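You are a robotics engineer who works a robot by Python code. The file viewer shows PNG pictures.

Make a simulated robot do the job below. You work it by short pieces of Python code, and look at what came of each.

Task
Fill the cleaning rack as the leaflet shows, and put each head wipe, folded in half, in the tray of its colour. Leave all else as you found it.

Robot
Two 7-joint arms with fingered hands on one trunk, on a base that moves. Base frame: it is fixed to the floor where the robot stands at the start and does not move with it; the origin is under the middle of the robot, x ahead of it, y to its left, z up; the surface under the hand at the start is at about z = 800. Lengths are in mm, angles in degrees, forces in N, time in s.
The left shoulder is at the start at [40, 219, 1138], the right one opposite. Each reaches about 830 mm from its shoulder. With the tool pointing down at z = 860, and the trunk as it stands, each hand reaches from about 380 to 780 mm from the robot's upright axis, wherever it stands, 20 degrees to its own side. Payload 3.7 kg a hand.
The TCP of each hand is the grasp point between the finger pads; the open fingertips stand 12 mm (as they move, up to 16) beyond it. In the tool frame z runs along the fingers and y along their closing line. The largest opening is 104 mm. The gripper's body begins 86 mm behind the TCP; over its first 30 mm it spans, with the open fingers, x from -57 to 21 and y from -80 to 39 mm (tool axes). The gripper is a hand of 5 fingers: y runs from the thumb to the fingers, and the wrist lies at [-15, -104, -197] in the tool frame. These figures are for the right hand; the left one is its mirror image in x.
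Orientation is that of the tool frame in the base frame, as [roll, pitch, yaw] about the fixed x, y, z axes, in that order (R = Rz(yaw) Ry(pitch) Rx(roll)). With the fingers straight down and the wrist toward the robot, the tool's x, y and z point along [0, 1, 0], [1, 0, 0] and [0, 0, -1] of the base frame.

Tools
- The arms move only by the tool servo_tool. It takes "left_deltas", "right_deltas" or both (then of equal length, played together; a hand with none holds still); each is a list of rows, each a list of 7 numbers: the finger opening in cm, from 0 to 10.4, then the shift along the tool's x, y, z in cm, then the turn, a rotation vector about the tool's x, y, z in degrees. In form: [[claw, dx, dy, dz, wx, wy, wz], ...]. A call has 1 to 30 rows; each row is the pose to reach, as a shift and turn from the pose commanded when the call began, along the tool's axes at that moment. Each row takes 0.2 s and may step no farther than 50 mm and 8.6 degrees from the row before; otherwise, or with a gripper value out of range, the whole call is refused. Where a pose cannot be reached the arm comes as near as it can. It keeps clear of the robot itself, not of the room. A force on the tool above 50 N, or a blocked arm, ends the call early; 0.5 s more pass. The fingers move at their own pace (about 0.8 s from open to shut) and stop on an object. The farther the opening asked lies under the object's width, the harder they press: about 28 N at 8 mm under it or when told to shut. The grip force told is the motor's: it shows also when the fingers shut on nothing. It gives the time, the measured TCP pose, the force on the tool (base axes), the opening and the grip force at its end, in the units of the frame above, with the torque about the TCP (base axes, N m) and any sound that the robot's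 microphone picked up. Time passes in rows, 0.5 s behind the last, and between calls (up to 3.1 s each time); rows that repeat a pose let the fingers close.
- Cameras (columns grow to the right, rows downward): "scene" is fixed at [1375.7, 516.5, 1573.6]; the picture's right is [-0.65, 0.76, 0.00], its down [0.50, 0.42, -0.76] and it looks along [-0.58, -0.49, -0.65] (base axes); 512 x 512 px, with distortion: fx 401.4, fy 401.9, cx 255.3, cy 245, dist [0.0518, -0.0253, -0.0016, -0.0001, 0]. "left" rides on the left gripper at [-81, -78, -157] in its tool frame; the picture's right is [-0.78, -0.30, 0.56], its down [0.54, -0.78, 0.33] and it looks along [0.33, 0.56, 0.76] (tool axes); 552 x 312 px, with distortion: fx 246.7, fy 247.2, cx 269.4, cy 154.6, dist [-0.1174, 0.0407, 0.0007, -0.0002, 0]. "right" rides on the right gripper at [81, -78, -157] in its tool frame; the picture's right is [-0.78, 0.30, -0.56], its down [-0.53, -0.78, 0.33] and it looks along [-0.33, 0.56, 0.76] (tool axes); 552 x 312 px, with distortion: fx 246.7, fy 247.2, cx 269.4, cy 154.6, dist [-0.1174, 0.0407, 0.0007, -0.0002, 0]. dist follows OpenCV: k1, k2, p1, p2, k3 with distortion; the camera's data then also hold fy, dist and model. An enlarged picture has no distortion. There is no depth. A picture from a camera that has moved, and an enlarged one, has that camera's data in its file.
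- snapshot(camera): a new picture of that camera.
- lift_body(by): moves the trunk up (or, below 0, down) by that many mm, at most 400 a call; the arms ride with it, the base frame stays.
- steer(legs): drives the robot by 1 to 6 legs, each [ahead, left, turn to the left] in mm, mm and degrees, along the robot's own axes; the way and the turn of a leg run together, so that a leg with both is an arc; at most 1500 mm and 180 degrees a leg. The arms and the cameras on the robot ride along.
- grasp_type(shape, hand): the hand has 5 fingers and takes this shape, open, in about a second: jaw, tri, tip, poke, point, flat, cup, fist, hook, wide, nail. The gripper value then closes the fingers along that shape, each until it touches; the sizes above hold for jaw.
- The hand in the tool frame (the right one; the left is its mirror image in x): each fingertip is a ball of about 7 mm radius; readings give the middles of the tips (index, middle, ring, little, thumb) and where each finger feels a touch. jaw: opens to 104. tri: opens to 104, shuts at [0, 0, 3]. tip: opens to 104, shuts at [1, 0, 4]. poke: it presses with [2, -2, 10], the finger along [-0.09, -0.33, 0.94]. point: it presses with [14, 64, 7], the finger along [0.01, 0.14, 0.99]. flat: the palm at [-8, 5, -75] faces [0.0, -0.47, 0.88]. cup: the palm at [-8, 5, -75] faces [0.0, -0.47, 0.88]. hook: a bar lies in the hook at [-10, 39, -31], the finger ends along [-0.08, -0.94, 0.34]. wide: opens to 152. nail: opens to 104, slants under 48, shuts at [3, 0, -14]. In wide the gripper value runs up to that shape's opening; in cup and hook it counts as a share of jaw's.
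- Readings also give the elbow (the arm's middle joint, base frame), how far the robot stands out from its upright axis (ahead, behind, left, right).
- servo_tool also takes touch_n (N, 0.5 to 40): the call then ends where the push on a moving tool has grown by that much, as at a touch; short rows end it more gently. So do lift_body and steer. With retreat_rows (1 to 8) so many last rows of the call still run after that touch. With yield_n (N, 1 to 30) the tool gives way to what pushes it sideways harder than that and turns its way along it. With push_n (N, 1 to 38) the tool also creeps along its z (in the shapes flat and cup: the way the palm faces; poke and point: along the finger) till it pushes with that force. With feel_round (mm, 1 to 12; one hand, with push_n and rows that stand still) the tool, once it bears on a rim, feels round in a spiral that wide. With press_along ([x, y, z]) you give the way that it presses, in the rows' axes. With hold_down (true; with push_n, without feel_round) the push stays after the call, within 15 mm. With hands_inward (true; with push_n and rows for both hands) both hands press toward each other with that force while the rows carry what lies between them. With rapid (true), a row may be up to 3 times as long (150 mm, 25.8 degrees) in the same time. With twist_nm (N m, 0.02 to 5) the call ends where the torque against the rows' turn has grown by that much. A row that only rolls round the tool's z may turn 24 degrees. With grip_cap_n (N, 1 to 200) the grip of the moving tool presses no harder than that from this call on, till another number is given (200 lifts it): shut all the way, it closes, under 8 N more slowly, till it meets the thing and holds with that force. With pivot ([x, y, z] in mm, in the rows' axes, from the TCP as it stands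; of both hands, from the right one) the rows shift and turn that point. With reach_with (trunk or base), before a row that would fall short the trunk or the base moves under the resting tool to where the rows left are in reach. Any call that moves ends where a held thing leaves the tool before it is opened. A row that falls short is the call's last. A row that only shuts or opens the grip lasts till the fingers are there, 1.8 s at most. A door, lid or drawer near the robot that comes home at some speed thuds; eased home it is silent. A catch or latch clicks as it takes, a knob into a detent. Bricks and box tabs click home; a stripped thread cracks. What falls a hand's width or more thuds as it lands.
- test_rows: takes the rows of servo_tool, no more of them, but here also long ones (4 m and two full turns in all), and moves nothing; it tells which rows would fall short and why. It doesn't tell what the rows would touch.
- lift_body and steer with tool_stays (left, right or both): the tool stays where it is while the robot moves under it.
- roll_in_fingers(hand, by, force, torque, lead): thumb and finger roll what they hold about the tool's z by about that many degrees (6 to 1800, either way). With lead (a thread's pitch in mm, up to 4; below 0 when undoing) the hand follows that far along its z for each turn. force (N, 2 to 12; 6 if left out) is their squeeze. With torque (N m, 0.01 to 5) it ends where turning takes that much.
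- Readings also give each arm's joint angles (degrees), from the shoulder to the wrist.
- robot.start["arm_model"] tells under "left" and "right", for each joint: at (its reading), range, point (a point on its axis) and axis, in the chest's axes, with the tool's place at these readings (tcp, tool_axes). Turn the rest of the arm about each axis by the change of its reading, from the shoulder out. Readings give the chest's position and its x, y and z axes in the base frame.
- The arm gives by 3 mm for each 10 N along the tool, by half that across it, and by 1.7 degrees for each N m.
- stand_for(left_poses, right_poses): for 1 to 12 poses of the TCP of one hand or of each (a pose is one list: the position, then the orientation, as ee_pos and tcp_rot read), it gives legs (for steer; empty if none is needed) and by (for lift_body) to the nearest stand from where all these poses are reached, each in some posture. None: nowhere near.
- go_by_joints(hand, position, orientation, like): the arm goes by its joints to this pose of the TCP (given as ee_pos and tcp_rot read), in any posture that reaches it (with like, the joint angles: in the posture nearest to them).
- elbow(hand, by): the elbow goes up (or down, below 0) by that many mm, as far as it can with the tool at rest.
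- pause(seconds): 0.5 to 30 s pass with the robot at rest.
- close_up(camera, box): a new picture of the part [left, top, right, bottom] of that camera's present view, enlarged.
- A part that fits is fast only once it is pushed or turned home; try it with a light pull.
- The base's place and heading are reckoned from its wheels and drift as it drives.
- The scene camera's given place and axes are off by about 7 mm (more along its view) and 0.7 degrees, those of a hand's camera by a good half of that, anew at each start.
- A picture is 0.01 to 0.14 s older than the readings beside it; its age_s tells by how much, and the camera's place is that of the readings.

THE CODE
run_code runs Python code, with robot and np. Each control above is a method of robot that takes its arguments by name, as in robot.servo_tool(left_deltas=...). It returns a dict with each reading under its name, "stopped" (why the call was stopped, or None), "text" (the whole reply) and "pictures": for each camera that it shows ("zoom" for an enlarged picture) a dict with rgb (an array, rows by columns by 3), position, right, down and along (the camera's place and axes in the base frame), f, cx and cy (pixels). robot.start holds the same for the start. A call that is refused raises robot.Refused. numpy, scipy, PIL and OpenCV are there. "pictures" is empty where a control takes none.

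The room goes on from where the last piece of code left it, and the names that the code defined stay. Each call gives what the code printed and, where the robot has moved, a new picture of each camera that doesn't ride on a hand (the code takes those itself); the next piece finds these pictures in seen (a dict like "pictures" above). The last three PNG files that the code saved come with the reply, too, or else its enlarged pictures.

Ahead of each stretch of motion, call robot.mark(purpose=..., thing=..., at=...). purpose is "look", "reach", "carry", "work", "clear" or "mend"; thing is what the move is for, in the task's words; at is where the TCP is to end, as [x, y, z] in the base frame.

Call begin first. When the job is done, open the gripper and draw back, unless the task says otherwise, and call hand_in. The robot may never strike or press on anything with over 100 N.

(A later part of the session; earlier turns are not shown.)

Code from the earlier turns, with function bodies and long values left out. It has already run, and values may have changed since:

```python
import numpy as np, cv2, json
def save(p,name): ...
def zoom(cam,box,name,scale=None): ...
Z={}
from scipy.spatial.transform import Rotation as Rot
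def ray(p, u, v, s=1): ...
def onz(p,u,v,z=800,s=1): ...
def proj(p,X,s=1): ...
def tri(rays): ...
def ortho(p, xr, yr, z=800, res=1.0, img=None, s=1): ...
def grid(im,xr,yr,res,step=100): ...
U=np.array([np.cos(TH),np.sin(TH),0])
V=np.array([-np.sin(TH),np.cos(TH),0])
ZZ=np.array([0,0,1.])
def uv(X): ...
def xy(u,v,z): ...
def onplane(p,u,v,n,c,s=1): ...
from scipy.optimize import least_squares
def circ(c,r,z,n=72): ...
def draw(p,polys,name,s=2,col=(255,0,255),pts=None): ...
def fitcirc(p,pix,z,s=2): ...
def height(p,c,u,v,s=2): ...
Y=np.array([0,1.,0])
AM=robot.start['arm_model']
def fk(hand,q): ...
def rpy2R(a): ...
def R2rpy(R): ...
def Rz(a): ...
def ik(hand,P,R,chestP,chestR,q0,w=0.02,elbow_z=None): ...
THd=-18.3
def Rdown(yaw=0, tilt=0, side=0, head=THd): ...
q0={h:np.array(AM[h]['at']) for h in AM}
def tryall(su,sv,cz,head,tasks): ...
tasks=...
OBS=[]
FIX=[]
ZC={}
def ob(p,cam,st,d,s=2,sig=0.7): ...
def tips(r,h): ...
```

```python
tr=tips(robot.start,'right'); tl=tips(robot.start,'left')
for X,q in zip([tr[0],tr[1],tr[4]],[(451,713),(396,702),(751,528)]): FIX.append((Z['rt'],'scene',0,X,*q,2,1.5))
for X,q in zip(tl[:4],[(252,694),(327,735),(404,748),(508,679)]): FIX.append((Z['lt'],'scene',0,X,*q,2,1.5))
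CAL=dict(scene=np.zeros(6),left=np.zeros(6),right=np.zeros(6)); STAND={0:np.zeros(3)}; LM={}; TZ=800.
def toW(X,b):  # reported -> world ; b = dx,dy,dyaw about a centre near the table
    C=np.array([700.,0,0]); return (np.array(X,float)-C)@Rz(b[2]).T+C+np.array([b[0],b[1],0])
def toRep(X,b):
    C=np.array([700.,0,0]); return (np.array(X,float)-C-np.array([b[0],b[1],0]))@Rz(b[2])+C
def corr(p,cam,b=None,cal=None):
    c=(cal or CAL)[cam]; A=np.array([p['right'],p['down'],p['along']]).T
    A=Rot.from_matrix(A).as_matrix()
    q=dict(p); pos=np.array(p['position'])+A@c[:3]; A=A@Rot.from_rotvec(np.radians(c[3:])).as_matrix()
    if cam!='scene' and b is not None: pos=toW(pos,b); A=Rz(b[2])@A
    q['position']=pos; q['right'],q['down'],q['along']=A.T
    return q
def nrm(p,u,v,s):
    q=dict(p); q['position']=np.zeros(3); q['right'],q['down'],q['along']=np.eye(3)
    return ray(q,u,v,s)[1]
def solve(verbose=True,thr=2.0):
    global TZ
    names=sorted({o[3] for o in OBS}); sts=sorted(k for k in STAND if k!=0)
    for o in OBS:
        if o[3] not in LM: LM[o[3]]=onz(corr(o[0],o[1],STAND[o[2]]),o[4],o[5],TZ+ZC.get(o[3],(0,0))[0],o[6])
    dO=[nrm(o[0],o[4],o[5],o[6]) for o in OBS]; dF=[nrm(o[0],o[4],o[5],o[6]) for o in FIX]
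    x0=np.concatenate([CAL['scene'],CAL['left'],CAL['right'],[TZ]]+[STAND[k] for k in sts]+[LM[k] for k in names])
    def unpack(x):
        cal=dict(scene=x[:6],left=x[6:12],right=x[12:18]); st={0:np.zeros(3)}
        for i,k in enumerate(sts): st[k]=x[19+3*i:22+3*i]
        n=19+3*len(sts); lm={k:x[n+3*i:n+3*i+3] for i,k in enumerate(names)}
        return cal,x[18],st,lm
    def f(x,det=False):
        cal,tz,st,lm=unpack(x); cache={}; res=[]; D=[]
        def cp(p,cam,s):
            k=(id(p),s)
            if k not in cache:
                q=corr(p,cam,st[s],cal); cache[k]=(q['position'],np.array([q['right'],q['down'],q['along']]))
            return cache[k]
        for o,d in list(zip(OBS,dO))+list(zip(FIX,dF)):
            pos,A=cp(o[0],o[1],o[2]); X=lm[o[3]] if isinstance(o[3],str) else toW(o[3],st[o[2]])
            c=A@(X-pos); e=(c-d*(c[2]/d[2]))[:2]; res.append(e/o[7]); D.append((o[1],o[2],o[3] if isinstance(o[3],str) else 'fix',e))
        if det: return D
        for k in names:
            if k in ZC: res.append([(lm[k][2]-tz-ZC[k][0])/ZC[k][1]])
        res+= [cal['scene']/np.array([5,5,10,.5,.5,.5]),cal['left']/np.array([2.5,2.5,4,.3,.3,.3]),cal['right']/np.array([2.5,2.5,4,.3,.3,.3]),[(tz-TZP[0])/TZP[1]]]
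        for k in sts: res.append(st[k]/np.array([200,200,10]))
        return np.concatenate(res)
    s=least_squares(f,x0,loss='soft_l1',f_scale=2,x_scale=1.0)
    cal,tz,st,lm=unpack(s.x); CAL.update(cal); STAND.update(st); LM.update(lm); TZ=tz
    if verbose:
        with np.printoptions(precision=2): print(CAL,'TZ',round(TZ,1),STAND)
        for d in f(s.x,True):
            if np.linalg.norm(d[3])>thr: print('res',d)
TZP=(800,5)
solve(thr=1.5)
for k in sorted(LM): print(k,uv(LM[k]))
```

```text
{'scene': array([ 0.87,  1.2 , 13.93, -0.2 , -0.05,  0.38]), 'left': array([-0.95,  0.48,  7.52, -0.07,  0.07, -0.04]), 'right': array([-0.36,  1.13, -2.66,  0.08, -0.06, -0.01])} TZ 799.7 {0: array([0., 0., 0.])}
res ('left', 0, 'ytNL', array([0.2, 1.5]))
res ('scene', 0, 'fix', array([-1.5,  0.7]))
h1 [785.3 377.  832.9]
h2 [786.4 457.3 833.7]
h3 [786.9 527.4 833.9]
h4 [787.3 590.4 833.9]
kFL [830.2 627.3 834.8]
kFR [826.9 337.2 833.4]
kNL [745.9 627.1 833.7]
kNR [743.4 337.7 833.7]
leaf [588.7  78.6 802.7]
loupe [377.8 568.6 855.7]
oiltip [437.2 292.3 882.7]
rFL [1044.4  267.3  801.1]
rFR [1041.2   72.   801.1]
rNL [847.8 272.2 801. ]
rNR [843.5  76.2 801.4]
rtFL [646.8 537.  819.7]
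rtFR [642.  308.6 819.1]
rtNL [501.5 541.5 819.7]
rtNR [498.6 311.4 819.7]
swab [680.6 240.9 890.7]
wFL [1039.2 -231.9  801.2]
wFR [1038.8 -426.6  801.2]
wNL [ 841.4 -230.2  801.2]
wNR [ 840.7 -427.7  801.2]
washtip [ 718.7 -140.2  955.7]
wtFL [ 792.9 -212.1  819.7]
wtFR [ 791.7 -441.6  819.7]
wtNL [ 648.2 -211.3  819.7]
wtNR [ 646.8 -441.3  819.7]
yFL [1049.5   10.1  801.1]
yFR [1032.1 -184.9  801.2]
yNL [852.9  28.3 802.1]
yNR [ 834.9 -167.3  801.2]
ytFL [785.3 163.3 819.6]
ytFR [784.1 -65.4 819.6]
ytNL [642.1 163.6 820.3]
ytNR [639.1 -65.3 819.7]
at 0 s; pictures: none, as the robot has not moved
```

```python
LAST=robot.start
def show(r,hands=('left','right')):
    print('t',r['time_s'],'stopped',r['stopped'])
    for h in hands:
        print(h,'uv',uv(np.array(r[h+'_ee_pos'])),'rot',r[h+'_tcp_rot'],'F',r[h+'_contact_force'],'w',r[h+'_width'],'g',r[h+'_grip_force'],'elb',uv(np.array(r[h+'_elbow'])),'q',r[h+'_joint angles'])
    known=('time_s','left_','right_','trunk travel','robot x','stands out','chest')
    for l in r['text'].split('\n'):
        if not l.startswith(known) or 'touch' in l or 'mean' in l: print('  >',l)
def arc_leg(dx,dy,dth):
    t=np.radians(dth)
    if abs(t)<1e-4: return [dx,dy,dth]
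    M=np.array([[np.sin(t)/t,-(1-np.cos(t))/t],[(1-np.cos(t))/t,np.sin(t)/t]])
    a=np.linalg.solve(M,[dx,dy]); return [float(a[0]),float(a[1]),float(dth)]
goal=xy(115,320,0)
robot.mark(purpose='reach',thing='wash bottle',at=[float(a) for a in xy(719,-140,921)])
r=robot.lift_body(by=70); show(r)
leg=arc_leg(goal[0]-3,goal[1]-2,THd); print(leg)
r=robot.steer(legs=[leg]); show(r); LAST=r
print(r['robot x, y, heading'],uv(np.array(r['chest position'])),r['chest axes'],r['stands out'])
```

```text
t 1.4 stopped None
left uv [ 381.9  323.6 1093.1] rot [-179.8, 0.1, 89.9] F [-0.1, 0.4, 1.0] w 103.7 g 0.1 elb [ 100.1  508.3 1172.7] q [78.5, 49.8, -57.6, 122.5, 61.2, -98.7, 61.7]
right uv [ 589.7  -25.8 1090.5] rot [-179.8, 0.0, 89.9] F [0.3, 0.2, 0.2] w 103.5 g 0.0 elb [ 385.1 -345.8 1257.3] q [103.4, 49.5, -92.0, 102.7, -109.9, 74.2, -123.8]
[162.46888859457192, 296.44771938848527, -18.3]
t 4.2 stopped None
left uv [ 576.9  505.6 1094.9] rot [-179.7, 0.0, 71.5] F [0.4, -0.8, -0.8] w 103.7 g 0.1 elb [ 369.1  767.5 1175.8] q [78.5, 49.7, -57.6, 122.5, 61.2, -98.7, 61.7]
right uv [ 663.5  107.1 1091.3] rot [-179.9, 0.0, 71.7] F [0.0, 0.1, -0.5] w 103.5 g 0.0 elb [ 367.9 -131.1 1259.7] q [103.4, 49.4, -92.0, 102.6, -109.9, 74.2, -123.8]
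[208.8, 267.5, -18.4] [ 115.5  319.5 1205. ] [[0.9487, -0.3163, -0.0027], [0.3163, 0.9487, -0.0003], [0.0027, -0.0006, 1.0]] [628.0, 312.0, 524.0, 514.0]
at 4 s; pictures: scene
```

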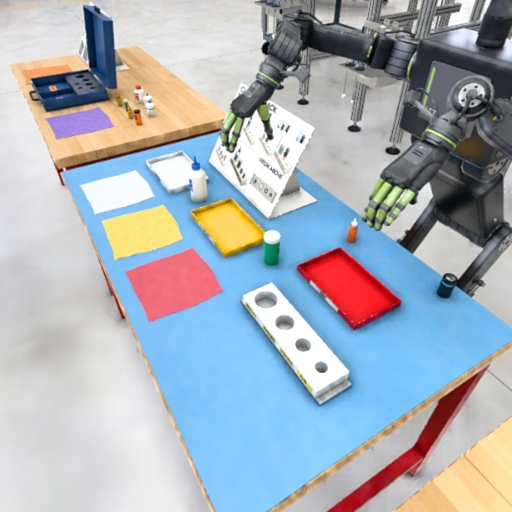

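```python
STAND[1]=np.zeros(3); ST=1
def models():
    P=[]
    for a in ('k','yt','rt','wt'): P.append(np.array([LM[a+c] for c in ('FL','FR','NR','NL','FL')]))
    for k,r_ in zip(('h1','h2','h3','h4'),(28.3,22.2,17.8,14)): P.append(circ(LM[k],r_,LM[k][2]))
    return P
def seg(P,n=12): return np.concatenate([np.linspace(P[i],P[i+1],n) for i in range(len(P)-1)]) if len(P)<10 else P
def overlay(p,cam,name,s=2,extra=(),pts=None,base=True):
    q=corr(p,cam,STAND[ST]); polys=[seg(P) for P in (models() if base else [])+list(extra)]
    polys=[P for P in polys if ((P-q['position'])@q['along']).min()>20]
    return draw(q,polys,name,s=s,pts=pts)
def box_for(cam,Xs,margin=15,minw=0):
    p=robot.snapshot(camera=cam)['pictures'][cam]; q=corr(p,cam,STAND[ST]); w=proj(q,Xs)
    H,W=p['rgb'].shape[:2]; c=(w.min(0)+w.max(0))/2; e=(w.max(0)-w.min(0))+2*margin
    k=max(e[0]/W,e[1]/H,minw/W,1/6); k=min(k,1); hw,hh=k*W/2,k*H/2
    c=np.clip(c,[hw,hh],[W-hw,H-hh])
    return [int(round(c[0]-hw)),int(round(c[1]-hh)),int(round(c[0]+hw)),int(round(c[1]+hh))]
def look(cam,Xs,name,margin=15,minw=0,s=2):
    return zoom(cam,box_for(cam,Xs,margin,minw),name,s)
L1=robot.snapshot(camera='left')['pictures']['left']; R1=robot.snapshot(camera='right')['pictures']['right']
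overlay(L1,'left','a.png'); overlay(R1,'right','b.png')
Z['lf']=zoom('scene',[205,75,320,190],'c.png',2)
```

```text
at 4 s; pictures: a.png, b.png, c.png
```

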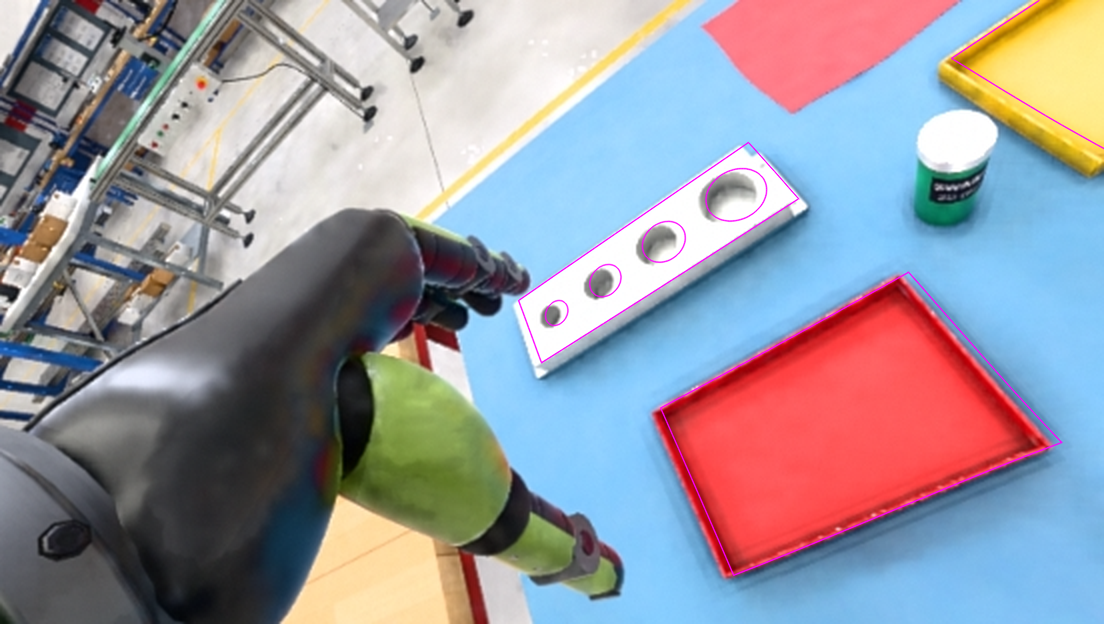

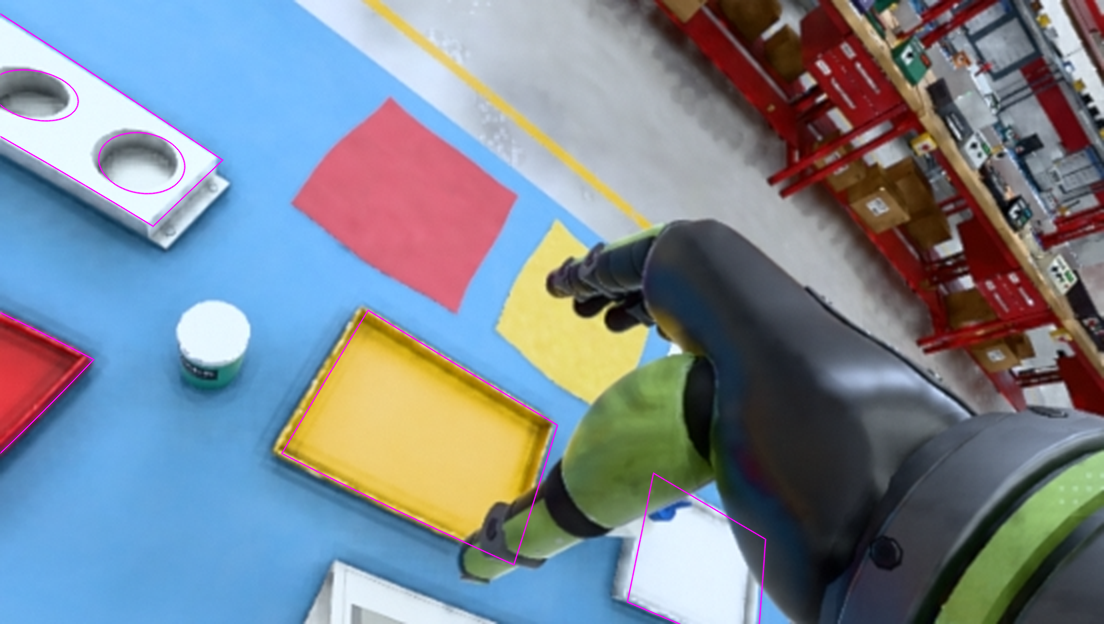

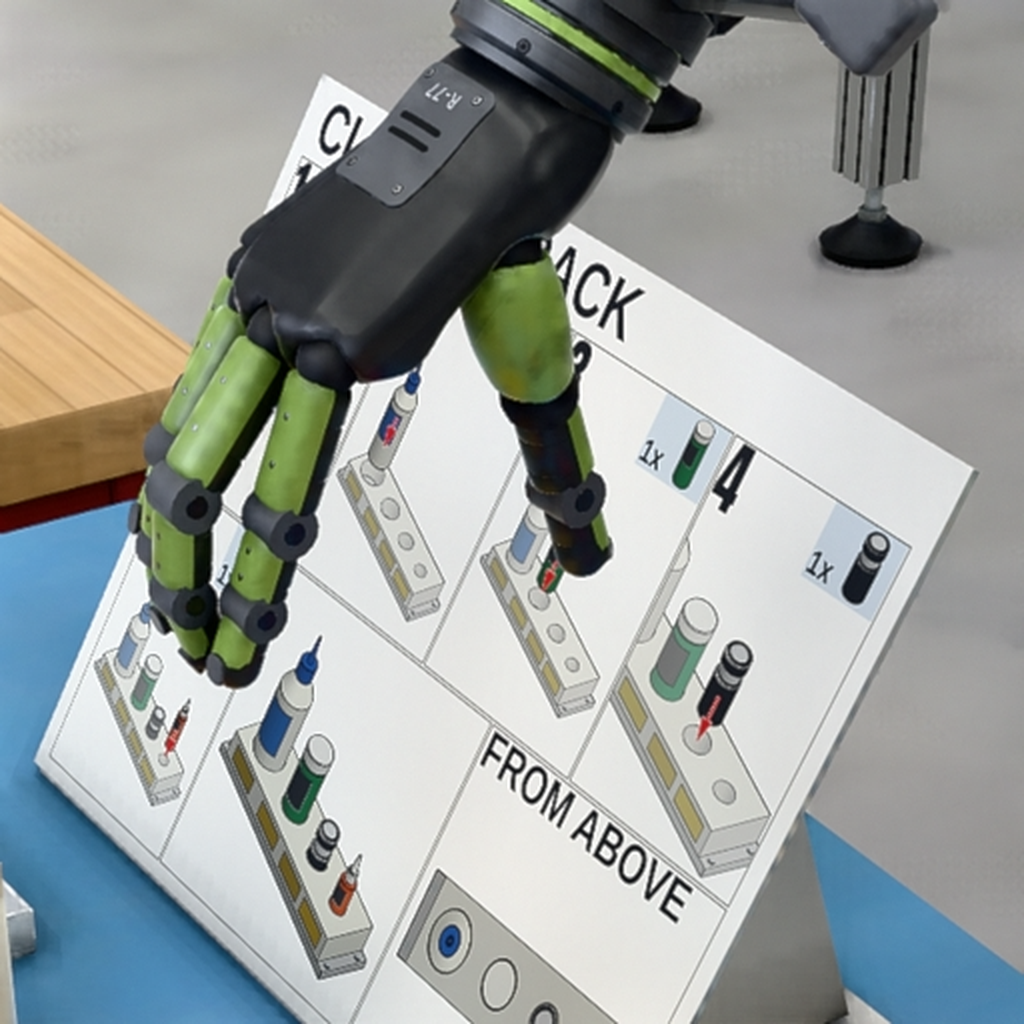

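```python
from scipy.ndimage import map_coordinates, gaussian_filter
def fit_circle(p,cam,C,r0,search=6.0,arc=None,sign=0,free_r=True,iters=2,st=None,ret=False):
    q=corr(p,cam,STAND[ST if st is None else st]); img=gaussian_filter(np.asarray(p['rgb']).astype(float),(0.8,0.8,0))
    C=np.array(C,float).copy(); r_=r0
    a=np.radians(np.arange(0,360,5.) if arc is None else np.arange(arc[0],arc[1],3.))
    for it in range(iters):
        t=np.arange(-search,search,0.1); pts=[]
        for an in a:
            d=np.array([np.cos(an),np.sin(an),0]); P=C+np.outer(r_+t,d); w=proj(q,P)
            if w.min()<1 or w[:,0].max()>img.shape[1]-2 or w[:,1].max()>img.shape[0]-2: continue
            I=np.stack([map_coordinates(img[:,:,c],[w[:,1],w[:,0]],order=1) for c in range(3)],1)
            G=np.gradient(gaussian_filter(I,(2,0)),axis=0)
            g=np.linalg.norm(G,axis=1) if sign==0 else sign*G.sum(1)
            i=np.argmax(g); pts.append(P[i])
        pts=np.array(pts)
        f=lambda x:np.hypot(pts[:,0]-x[0],pts[:,1]-x[1])-(x[2] if free_r else r0)
        s=least_squares(f,[C[0],C[1],r_],loss='cauchy',f_scale=0.3); C[:2]=s.x[:2]; r_=s.x[2] if free_r else r0; search=min(search,2.5)
    inl=np.mean(np.abs(s.fun)<0.5)
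    return C,r_,inl,proj(q,C)[0]
HR=dict(h1=28.3,h2=22.2,h3=17.8,h4=14)
ob(L1,'left',1,dict(h1=(730,197),h2=(659,244),h3=(599,283),h4=(551,315),rtFR=(899,275),rtFL=(654,413),rtNR=(1048,446),rtNL=(725,576),rFL=(703,27),rNL=(793,113),ytFL=(941,64),swab=(957,136)),sig=2)
ob(R1,'right',1,dict(h1=(136,160),rFL=(391,97),rNL=(291,202),rNR=(457,313),rFR=(517,196),ytFL=(361,307),ytNL=(274,449),swab=(213,331),leaf=(335,561)),sig=2)
solve(thr=2.5)
Z['l2']=look('left',[LM[k] for k in('kFL','kFR','kNL','kNR')],'a.png',margin=8)
Z['r3']=look('right',[LM[k] for k in('h1','h2','swab','ytNL','rNL')],'b.png',margin=25)
for p,cam,ks in ((Z['l2'],'left',HR),(Z['r3'],'right',['h1','h2']),(Z['c'],'scene',HR),(Z['l1'],'left',HR)):
    st=0 if p is Z['l1'] or cam=='scene' else 1
    for k in ks:
        C,r_,inl,w=fit_circle(p,cam,LM[k],HR[k],search=4,sign=1,st=st); print(cam,k,uv(C)-uv(LM[k]),round(r_,1),round(inl,2))
        if inl>0.6: 
            OBS[:]=[o for o in OBS if not(o[0] is p and o[3]==k)]; OBS.append((p,cam,st,k,w[0],w[1],1,0.4 if st==1 or cam=='scene' else 0.8))
solve(thr=2.5)
overlay(Z['l2'],'left','a.png'); overlay(Z['r3'],'right','b.png',pts=[LM['swab'],LM['rNL']])
for k in sorted(LM): print(k,uv(LM[k]),end='; ')
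```

```text
{'scene': array([ 0.46,  0.5 , 14.08, -0.23, -0.03,  0.35]), 'left': array([-1.39,  0.85,  7.15, -0.05,  0.13, -0.08]), 'right': array([-0.62,  0.95, -2.1 ,  0.11, -0.07,  0.02])} TZ 799.8 {0: array([0., 0., 0.]), 1: array([-2.19, -5.76,  0.01])}
left h1 [1.5 1.6 0. ] 28.0 0.99
left h2 [-0.1  1.7  0. ] 22.0 1.0
left h3 [-0.8  1.5  0. ] 17.5 1.0
left h4 [-1.2  1.8  0. ] 13.4 0.97
right h1 [-0.4 -0.8  0. ] 27.8 0.89
right h2 [-1.5 -1.5  0. ] 21.8 0.94
scene h1 [-0.1 -0.3  0. ] 28.0 1.0
scene h2 [-0.1 -0.   0. ] 22.0 1.0
scene h3 [-0.  -0.2  0. ] 17.6 1.0
scene h4 [-0.  -0.1  0. ] 13.6 1.0
left h1 [2.4 1.6 0. ] 27.4 0.61
left h2 [0.4 0.9 0. ] 21.2 0.6
left h3 [-0.1  0.5  0. ] 16.8 0.6
left h4 [-0.1  0.4  0. ] 12.5 0.49
{'scene': array([ 1.51,  1.  , 14.71, -0.2 , -0.08,  0.36]), 'left': array([-0.42,  1.  ,  8.23,  0.02,  0.08, -0.18]), 'right': array([ 0.39,  0.27, -3.31,  0.07, -0.24,  0.22])} TZ 800.4 {0: array([0., 0., 0.]), 1: array([-2.57, -6.13, -0.11])}
res ('right', 0, 'rtFR', array([-0.6,  2.6]))
res ('left', 1, 'h2', array([-2.5,  1.3]))
h1 [785.7 377.3 834.2]; h2 [786.2 457.4 834.3]; h3 [786.6 527.4 834.3]; h4 [786.8 590.3 834.2]; kFL [829.8 627.1 835.1]; kFR [826.7 337.4 833.8]; kNL [745.8 627.1 834.4]; kNR [743.4 338.2 834.4]; leaf [588.1  80.1 804.4]; loupe [378.4 568.5 856.4]; oiltip [437.2 292.  882.8]; rFL [1044.   267.8  801.9]; rFR [1040.7   72.6  801.5]; rNL [847.8 272.8 802.1]; rNR [843.4  77.1 802.1]; rtFL [646.5 536.9 820.1]; rtFR [641.7 308.8 820.2]; rtNL [502.2 541.5 820.6]; rtNR [499.2 311.9 820.5]; swab [680.8 241.6 891.7]; wFL [1039.  -230.6  801.9]; wFR [1038.8 -425.   801.9]; wNL [ 841.5 -228.9  801.9]; wNR [ 840.9 -426.1  801.9]; washtip [ 719.1 -138.7  956.4]; wtFL [ 793.1 -210.9  820.4]; wtFR [ 792.  -440.   820.4]; wtNL [ 648.7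 -210.   820.4]; wtNR [ 647.3 -439.7  820.4]; yFL [1049.1   10.8  801.5]; yFR [1031.9 -183.6  801.9]; yNL [852.8  29.3 802.7]; yNR [ 835.  -166.1  801.9]; ytFL [785.5 164.4 820.5]; ytFR [784.1 -64.4 820.1]; ytNL [641.9 164.4 821.5]; ytNR [639.5 -64.3 820.4];
at 4 s; pictures: a.png, b.png
```

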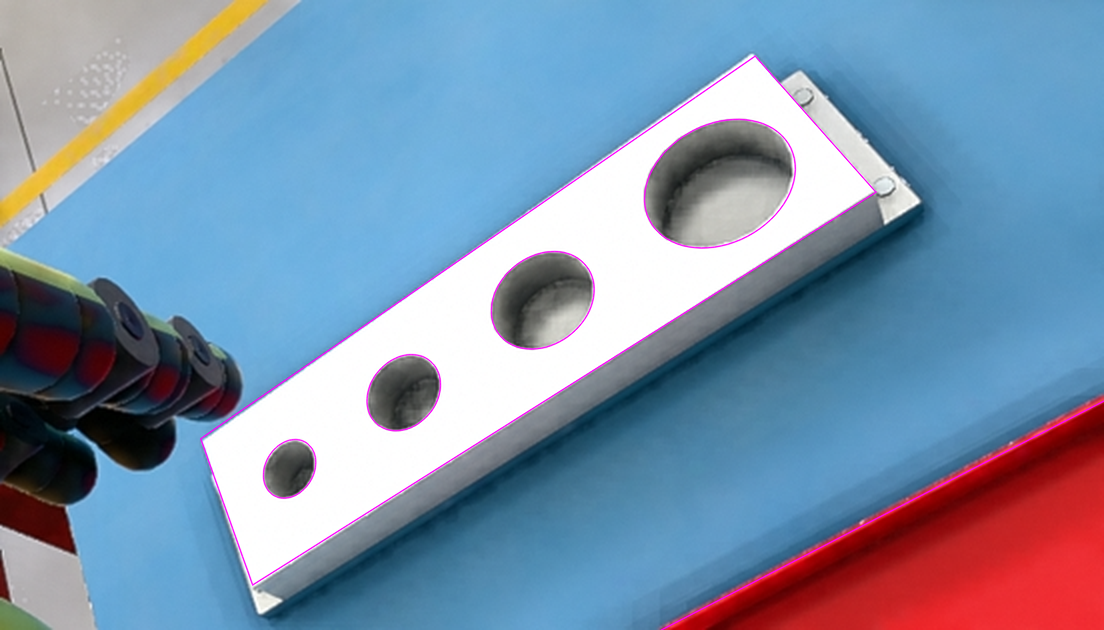

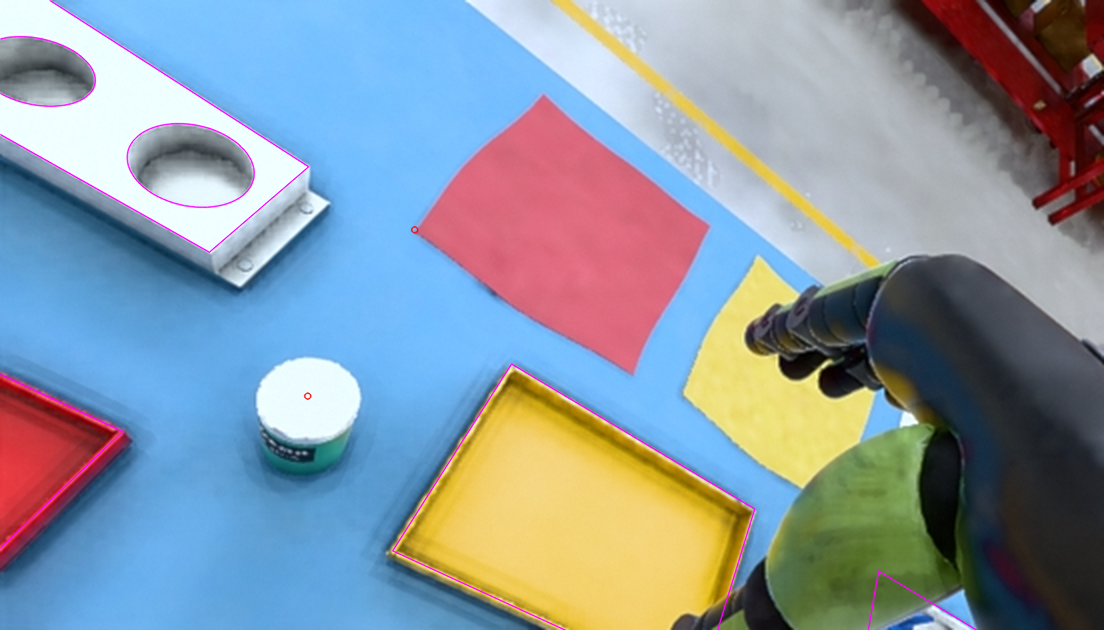

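```python
from scipy.interpolate import PchipInterpolator
from scipy.spatial.transform import Slerp
def pose(h,r=None):
    r=r or LAST; b=STAND[ST]
    return toW(r[h+'_ee_pos'],b), Rz(b[2])@rpy2R(r[h+'_tcp_rot'])
def dense(start,wps,N=400):
    # start/wps: (P,R,opening mm) in world ; returns dense samples with a 'cost' arc
    W=[start]+list(wps)
    Ps=np.array([w[0] for w in W],float); O=np.array([w[2] for w in W],float); Rs=Rot.from_matrix([w[1] for w in W])
    d=[max(np.linalg.norm(Ps[i+1]-Ps[i]),5*np.degrees((Rs[i].inv()*Rs[i+1]).magnitude()),abs(O[i+1]-O[i])*0.8,1e-3) for i in range(len(W)-1)]
    s=np.concatenate([[0],np.cumsum(d)]); t=np.linspace(0,s[-1],N)
    B=np.stack([U,V,ZZ]); P=PchipInterpolator(s,Ps@B.T)(t)@B; o=PchipInterpolator(s,O)(t); R=Slerp(s,Rs)(np.clip(t,0,s[-1]))
    return P,R,o
def plan(h,wps,step=40,rstep=7.5,n=None,w0=None,ease=True):
    P0,R0=pose(h); w0=OPEN[h] if w0 is None else w0
    P,R,o=dense((P0,R0,w0),wps)
    c=np.maximum.reduce([np.linalg.norm(np.diff(P,axis=0),axis=1)/step,np.degrees((R[:-1].inv()*R[1:]).magnitude())/rstep,np.abs(np.diff(o))/25])
    c=np.concatenate([[0],np.cumsum(c+1e-9)]); tot=c[-1]
    if n is None: n=max(1,int(np.ceil(tot+(1.5 if ease and tot>1.5 else 0))))
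    w=np.ones(n)
    if ease and n>=4: w[0]=0.55; w[-1]=0.3; w[-2]=0.7
    tt=np.cumsum(w)/w.sum()*tot; idx=np.clip(np.searchsorted(c,tt-1e-7),0,len(c)-1); idx[-1]=len(c)-1
    rows=[]
    for i in idx:
        dp=R0.T@(P[i]-P0)/10; dr=np.degrees(Rot.from_matrix(R0.T@R[i].as_matrix()).as_rotvec())
        rows.append([float(np.clip(o[i]/10,0,15.2))]+[float(a) for a in dp]+[float(a) for a in dr])
    return rows
OPEN=dict(left=104.,right=104.)
def run(left=None,right=None,quiet=False,**kw):
    global LAST
    a={}
    if left is not None: a['left_deltas']=left
    if right is not None: a['right_deltas']=right
    r=robot.servo_tool(**a,**kw); LAST=r
    if left is not None: OPEN['left']=left[-1][0]*10
    if right is not None: OPEN['right']=right[-1][0]*10
    if not quiet: show(r,[h for h,x in(('left',left),('right',right)) if x is not None])
    return r
def move(h,wps,step=40,rstep=7.5,hold=0,n=None,ease=True,test=True,**kw):
    rows=plan(h,wps,step,rstep,n=n,ease=ease); rows+= [rows[-1]]*hold
    if test:
        t=robot.test_rows(**{h+'_deltas':rows})['text']
        if 'short' in t and not t.lower().startswith(('no row','all')): print('TEST:',t); return None
    r=run(**{h:rows},**kw); P,R=pose(h); print('  world',uv(P),'err',uv(P-wps[-1][0]),'rot err',round(float(np.degrees(Rot.from_matrix(R.T@wps[-1][1]).magnitude())),2))
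    return r
def mark(purpose,thing,P): robot.mark(purpose=purpose,thing=thing,at=[round(float(a),1) for a in toRep(P,STAND[ST])])
def shape(h,s):
    global LAST
    LAST=robot.grasp_type(shape=s,hand=h); OPEN[h]=LAST[h+'_width']; print(h,s,LAST[h+'_width'],LAST[h+'_fingertips'])
WB=LM['washtip'].copy(); WB[2]=0
wps=[(WB+ZZ*990,Rdown(-20),64)]
rows=plan('right',wps); print(len(rows)); print(robot.test_rows(right_deltas=rows)['text'])
rows=plan('right',wps+[(WB+ZZ*924,Rdown(-20),64),(WB+ZZ*1000,Rdown(-20),64),(xy(786,377,1000),Rdown(25),64),(xy(786,377,925),Rdown(25),64)],step=50); print(len(rows)); print(robot.test_rows(right_deltas=rows)['text'])
```

```text
9
every row is in reach
right fingertips at the last pose, as now bent (base frame): [[691.0, -382.0, 988.0], [681.0, -396.0, 987.0], [670.0, -409.0, 992.0], [659.0, -419.0, 1011.0], [595.0, -314.0, 989.0]]
23
every row is in reach
right fingertips at the last pose, as now bent (base frame): [[924.0, 131.0, 923.0], [927.0, 114.0, 922.0], [929.0, 97.0, 926.0], [928.0, 82.0, 945.0], [808.0, 111.0, 924.0]]
at 4 s; pictures: scene
```

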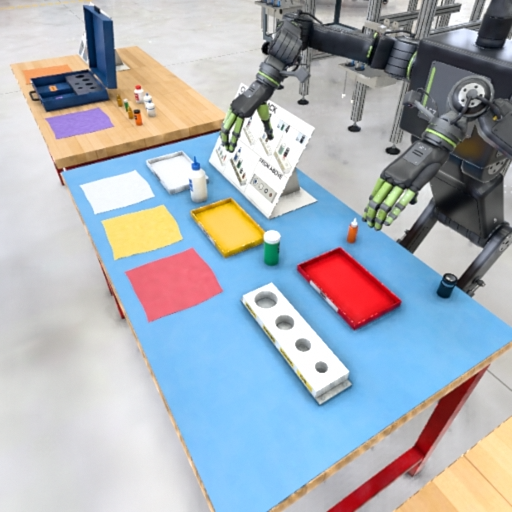

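```python
def move(h,wps,step=40,rstep=7.5,hold=0,n=None,ease=True,test=True,**kw):
    rows=plan(h,wps,step,rstep,n=n,ease=ease); rows+= [rows[-1]]*hold
    if test:
        t=robot.test_rows(**{h+'_deltas':rows})['text']
        if not t.startswith('every row is in reach'): print('TEST:',t); return None
    r=run(**{h:rows},**kw); P,R=pose(h); print('  world',uv(P),'err',uv(P-wps[-1][0]),'rot err',round(float(np.degrees(Rot.from_matrix(R.T@wps[-1][1]).magnitude())),2))
    return r
mark('reach','wash bottle',WB+ZZ*924)
shape('right','tri')
r=move('right',[(WB+V*50+ZZ*1020,Rdown(-16),70),(WB+ZZ*975,Rdown(-20),62)])
print(r['right_fingertips'])
def wtips(h,r=None): return toW(tips(r or LAST,h),STAND[ST])
def washm(C): 
    C=np.array(C); return [circ(C,27,C[2]),circ(C,27,C[2]+92),circ(C,14.5,C[2]+113),circ(C,14.5,C[2]+128),circ(C,2,C[2]+156)]
Z['w1']=look('right',[WB+ZZ*800,WB+ZZ*990],'a.png',margin=40)
overlay(Z['w1'],'right','a.png',extra=washm(WB+ZZ*TZ),pts=wtips('right'))
Z['w2']=look('scene',[WB+ZZ*800,WB+ZZ*1020],'b.png',margin=15)
overlay(Z['w2'],'scene','b.png',extra=washm(WB+ZZ*TZ),pts=wtips('right'))
```

```text
right tri 101.8 [[9.1, 58.1, 3.4], [-9.2, 59.3, 4.7], [-25.5, -8.4, -49.8], [-36.9, -9.3, -56.0], [-0.3, -59.4, 2.3]]
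t 7.5 stopped None
right uv [ 720.9 -131.7  973.8] rot [-179.8, 0.0, 51.8] F [0.2, 0.2, 0.3] w 61.9 g 0.0 elb [ 328.  -163.6 1202.5] q [90.0, 59.9, -96.6, 74.9, -113.1, 54.5, -136.1]
  > right joints allow a turn about the tool's z of: [90.0, -20.0]
  world [ 719.7 -138.4  973.8] err [ 0.6  0.3 -1.2] rot err 0.2
[[9.1, 37.6, 3.5], [-8.9, 38.4, 3.7], [-24.8, -6.4, -55.8], [-36.6, -7.8, -61.9], [-0.4, -36.9, 3.3]]
at 8 s; pictures: scene, a.png, b.png
```

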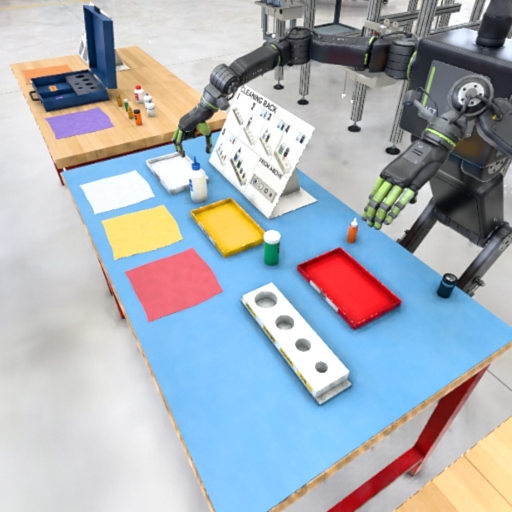

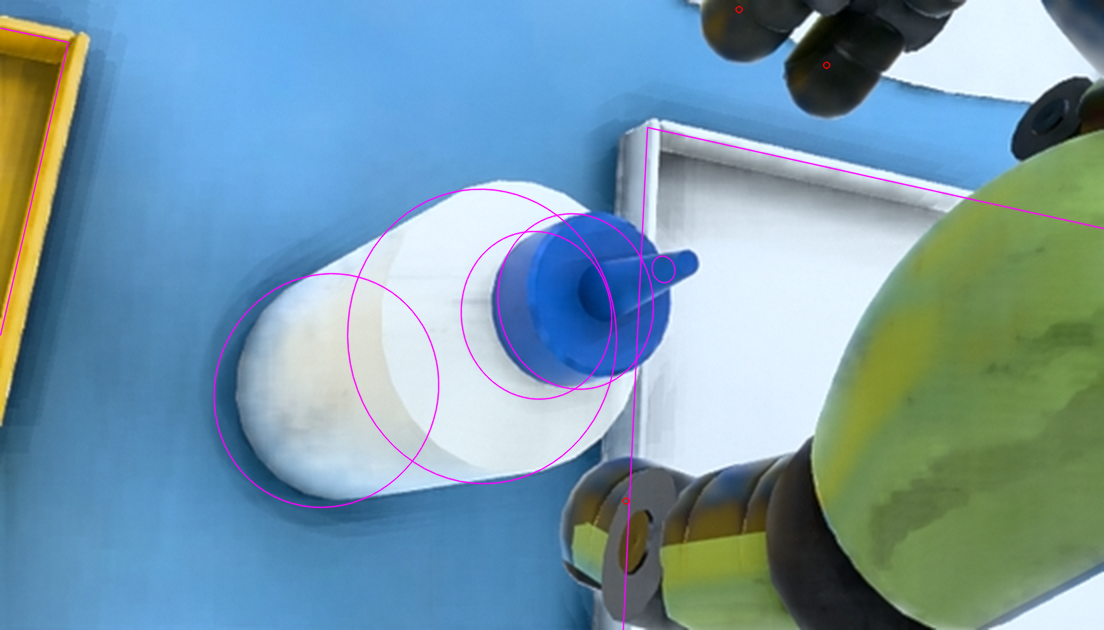

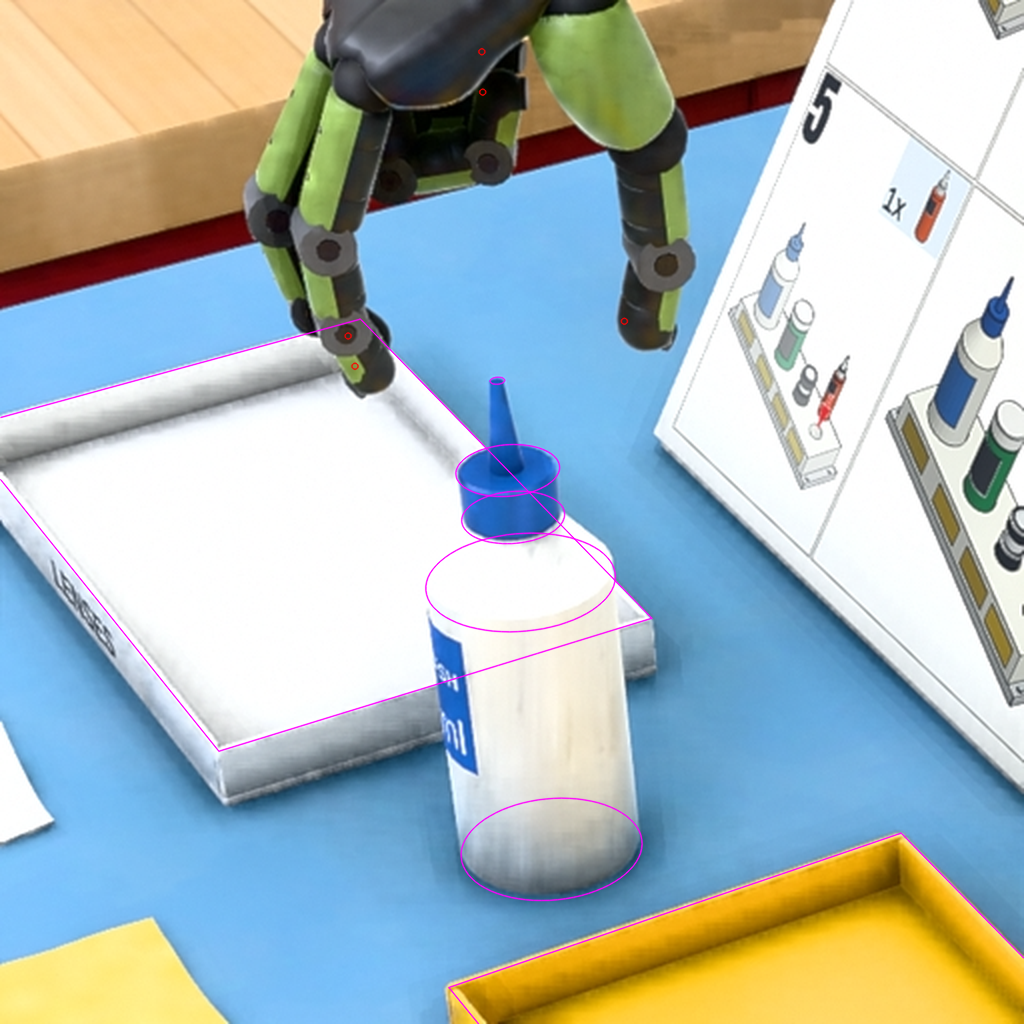

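```python
ob(Z['w1'],'right',1,dict(washtip=(688,262),washcap=(601,293),ytFR=(86,34),wtNL=(654,122)),sig=0.5)
ob(Z['w2'],'scene',1,dict(washtip=(497,381),washcap=(507,470)),sig=0.5)
ZC['washcap']=(128,1.5)
tr=tips(LAST,'right')
FIX+= [(Z['w2'],'scene',1,tr[0],369,369,2,1.5),(Z['w2'],'scene',1,tr[4],644,324,2,1.5),(Z['w1'],'right',1,tr[0],744,16,2,1.0),(Z['w1'],'right',1,tr[1],831,70,2,1.0)]
solve(thr=2.0)
print(uv(LM['washtip']),uv(LM['washcap']),uv(pose('right')[0]))
WB=(LM['washtip']+LM['washcap'])/2; WB[2]=0
overlay(Z['w1'],'right','a.png',extra=washm(WB+ZZ*TZ),pts=wtips('right'))
Z['lf']=zoom('scene',[215,80,300,165],'c.png',2)
```

```text
{'scene': array([ 5.89,  1.32, 12.84, -0.19, -0.32,  0.36]), 'left': array([-0.13,  0.99,  7.67, -0.02,  0.03, -0.4 ]), 'right': array([-0.89, -0.31, -4.22,  0.08, -0.04,  0.2 ])} TZ 800.9 {0: array([0., 0., 0.]), 1: array([-2.94, -4.36, -0.32])}
res ('right', 0, 'rtFR', array([-0.6,  2.4]))
res ('left', 0, 'ytNL', array([-0.7,  2.3]))
res ('scene', 0, 'wtNL', array([-99.1,   0.4]))
res ('left', 1, 'h1', array([-2.3,  0.8]))
res ('left', 1, 'h2', array([-2.5,  1.2]))
res ('right', 1, 'rFL', array([-1.9, -1.6]))
res ('right', 1, 'rFR', array([ 1.8, -2.9]))
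res ('right', 1, 'ytFL', array([ 2.1, -1.7]))
res ('right', 1, 'ytNL', array([2.7, 0.5]))
res ('right', 1, 'leaf', array([ 1.8, -1.8]))
[ 719.3 -141.7  955.5] [ 719.3 -141.6  927.5] [ 717.5 -137.1  973.8]
at 8 s; pictures: a.png, c.png
```

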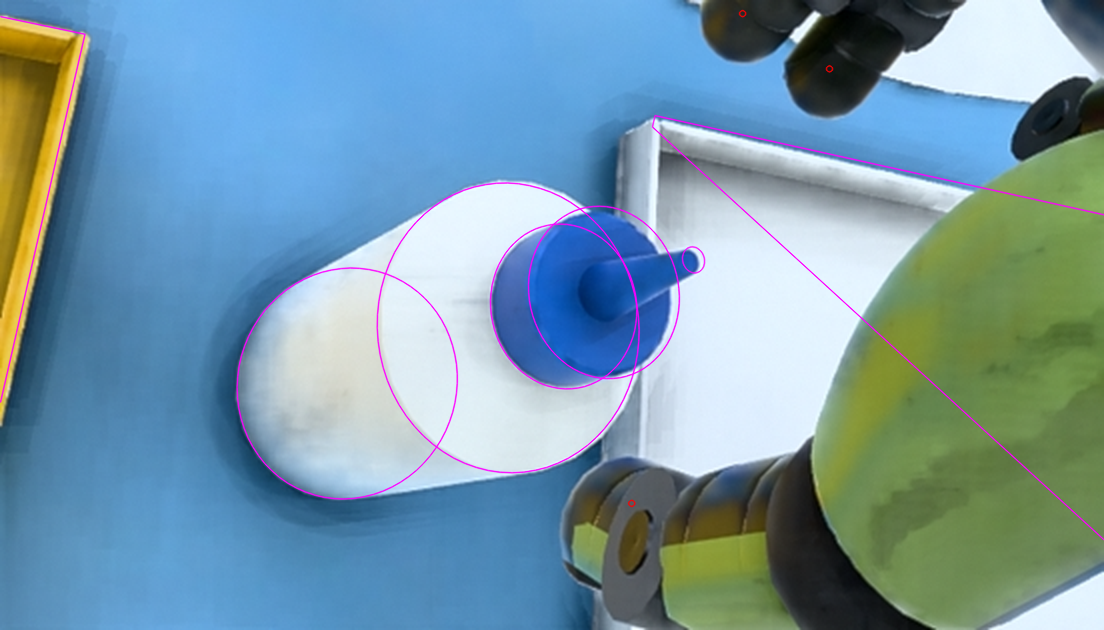

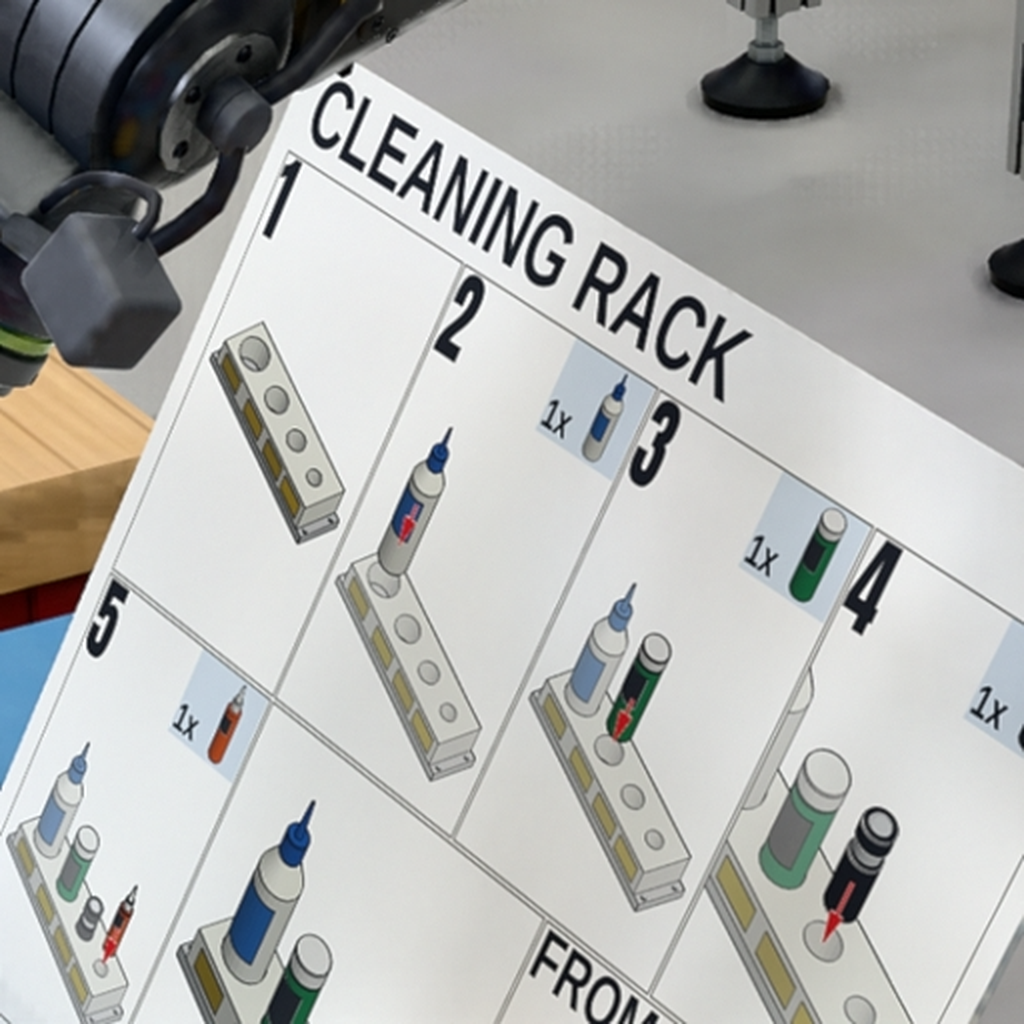

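```python
OBS[:]=[(o[0],o[1],o[2],'wtFL')+o[4:] if (o[0] is Z['w1'] and o[3]=='wtNL') else o for o in OBS]
solve(thr=2.5)
WB=(LM['washtip']+LM['washcap'])/2; WB[2]=0; print(uv(WB))
def grip(h,w,n=1,**kw):
    return run(**{h:[[w/10,0,0,0,0,0,0]]*n},**kw)
r=move('right',[(WB+ZZ*950,Rdown(-20),56),(WB+ZZ*924,Rdown(-20),46)],step=22)
r=grip('right',20,n=3)
print(r['right_fingertips'])
Z['w3']=look('right',[WB+ZZ*800,WB+ZZ*960],'a.png',margin=30)
overlay(Z['w3'],'right','a.png',extra=washm(WB+ZZ*TZ),pts=wtips('right'))
Z['w4']=look('scene',[WB+ZZ*800,WB+ZZ*1000],'b.png',margin=15)
overlay(Z['w4'],'scene','b.png',extra=washm(WB+ZZ*TZ),pts=wtips('right'))
```

```text
{'scene': array([ 3.44,  2.49, 10.66, -0.17, -0.21,  0.33]), 'left': array([-0.32,  1.19,  7.75, -0.02,  0.06, -0.36]), 'right': array([-0.91, -0.42, -4.07,  0.06, -0.01,  0.14])} TZ 799.9 {0: array([0., 0., 0.]), 1: array([-2.34, -4.53, -0.26])}
res ('right', 0, 'rtFR', array([-0.6,  2.5]))
res ('left', 1, 'h2', array([-2.4,  1.2]))
res ('right', 1, 'rFR', array([ 1.6, -2.5]))
[ 720.2 -141.5    0. ]
t 9.5 stopped None
right uv [ 722.1 -136.5  925.3] rot [179.7, 0.1, 51.9] F [1.1, 0.5, 0.9] w 45.9 g 0.1 elb [ 333.  -162.5 1187.2] q [84.5, 58.7, -97.4, 72.4, -115.8, 48.3, -133.9]
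  > right joints allow a turn about the tool's z of: [90.0, -20.0]
  world [ 719.7 -141.8  925.3] err [-0.5 -0.2  1.3] rot err 0.32
t 11.0 stopped None
right uv [ 721.8 -136.4  924.9] rot [179.8, 0.1, 51.9] F [0.0, 0.6, -0.2] w 22.8 g 9.2 elb [ 333.  -162.5 1187.2] q [84.5, 58.7, -97.4, 72.4, -115.7, 48.3, -133.9]
  > left_mean force: [0.18, 0.07, -0.03]
  > right_mean force: [-0.16, 0.48, 0.07]
  > right_touch: [[5.8, 13.7, 3.5], [-5.7, 12.5, 2.3], -, -, [-0.4, -12.0, 2.3]]
  > right joints allow a turn about the tool's z of: [90.0, -20.0]
[[8.9, 18.1, 4.1], [-9.5, 17.2, 3.8], [-24.9, -6.2, -62.8], [-36.0, -7.0, -69.1], [-0.7, -16.8, 1.6]]
at 11 s; pictures: scene, a.png, b.png
```

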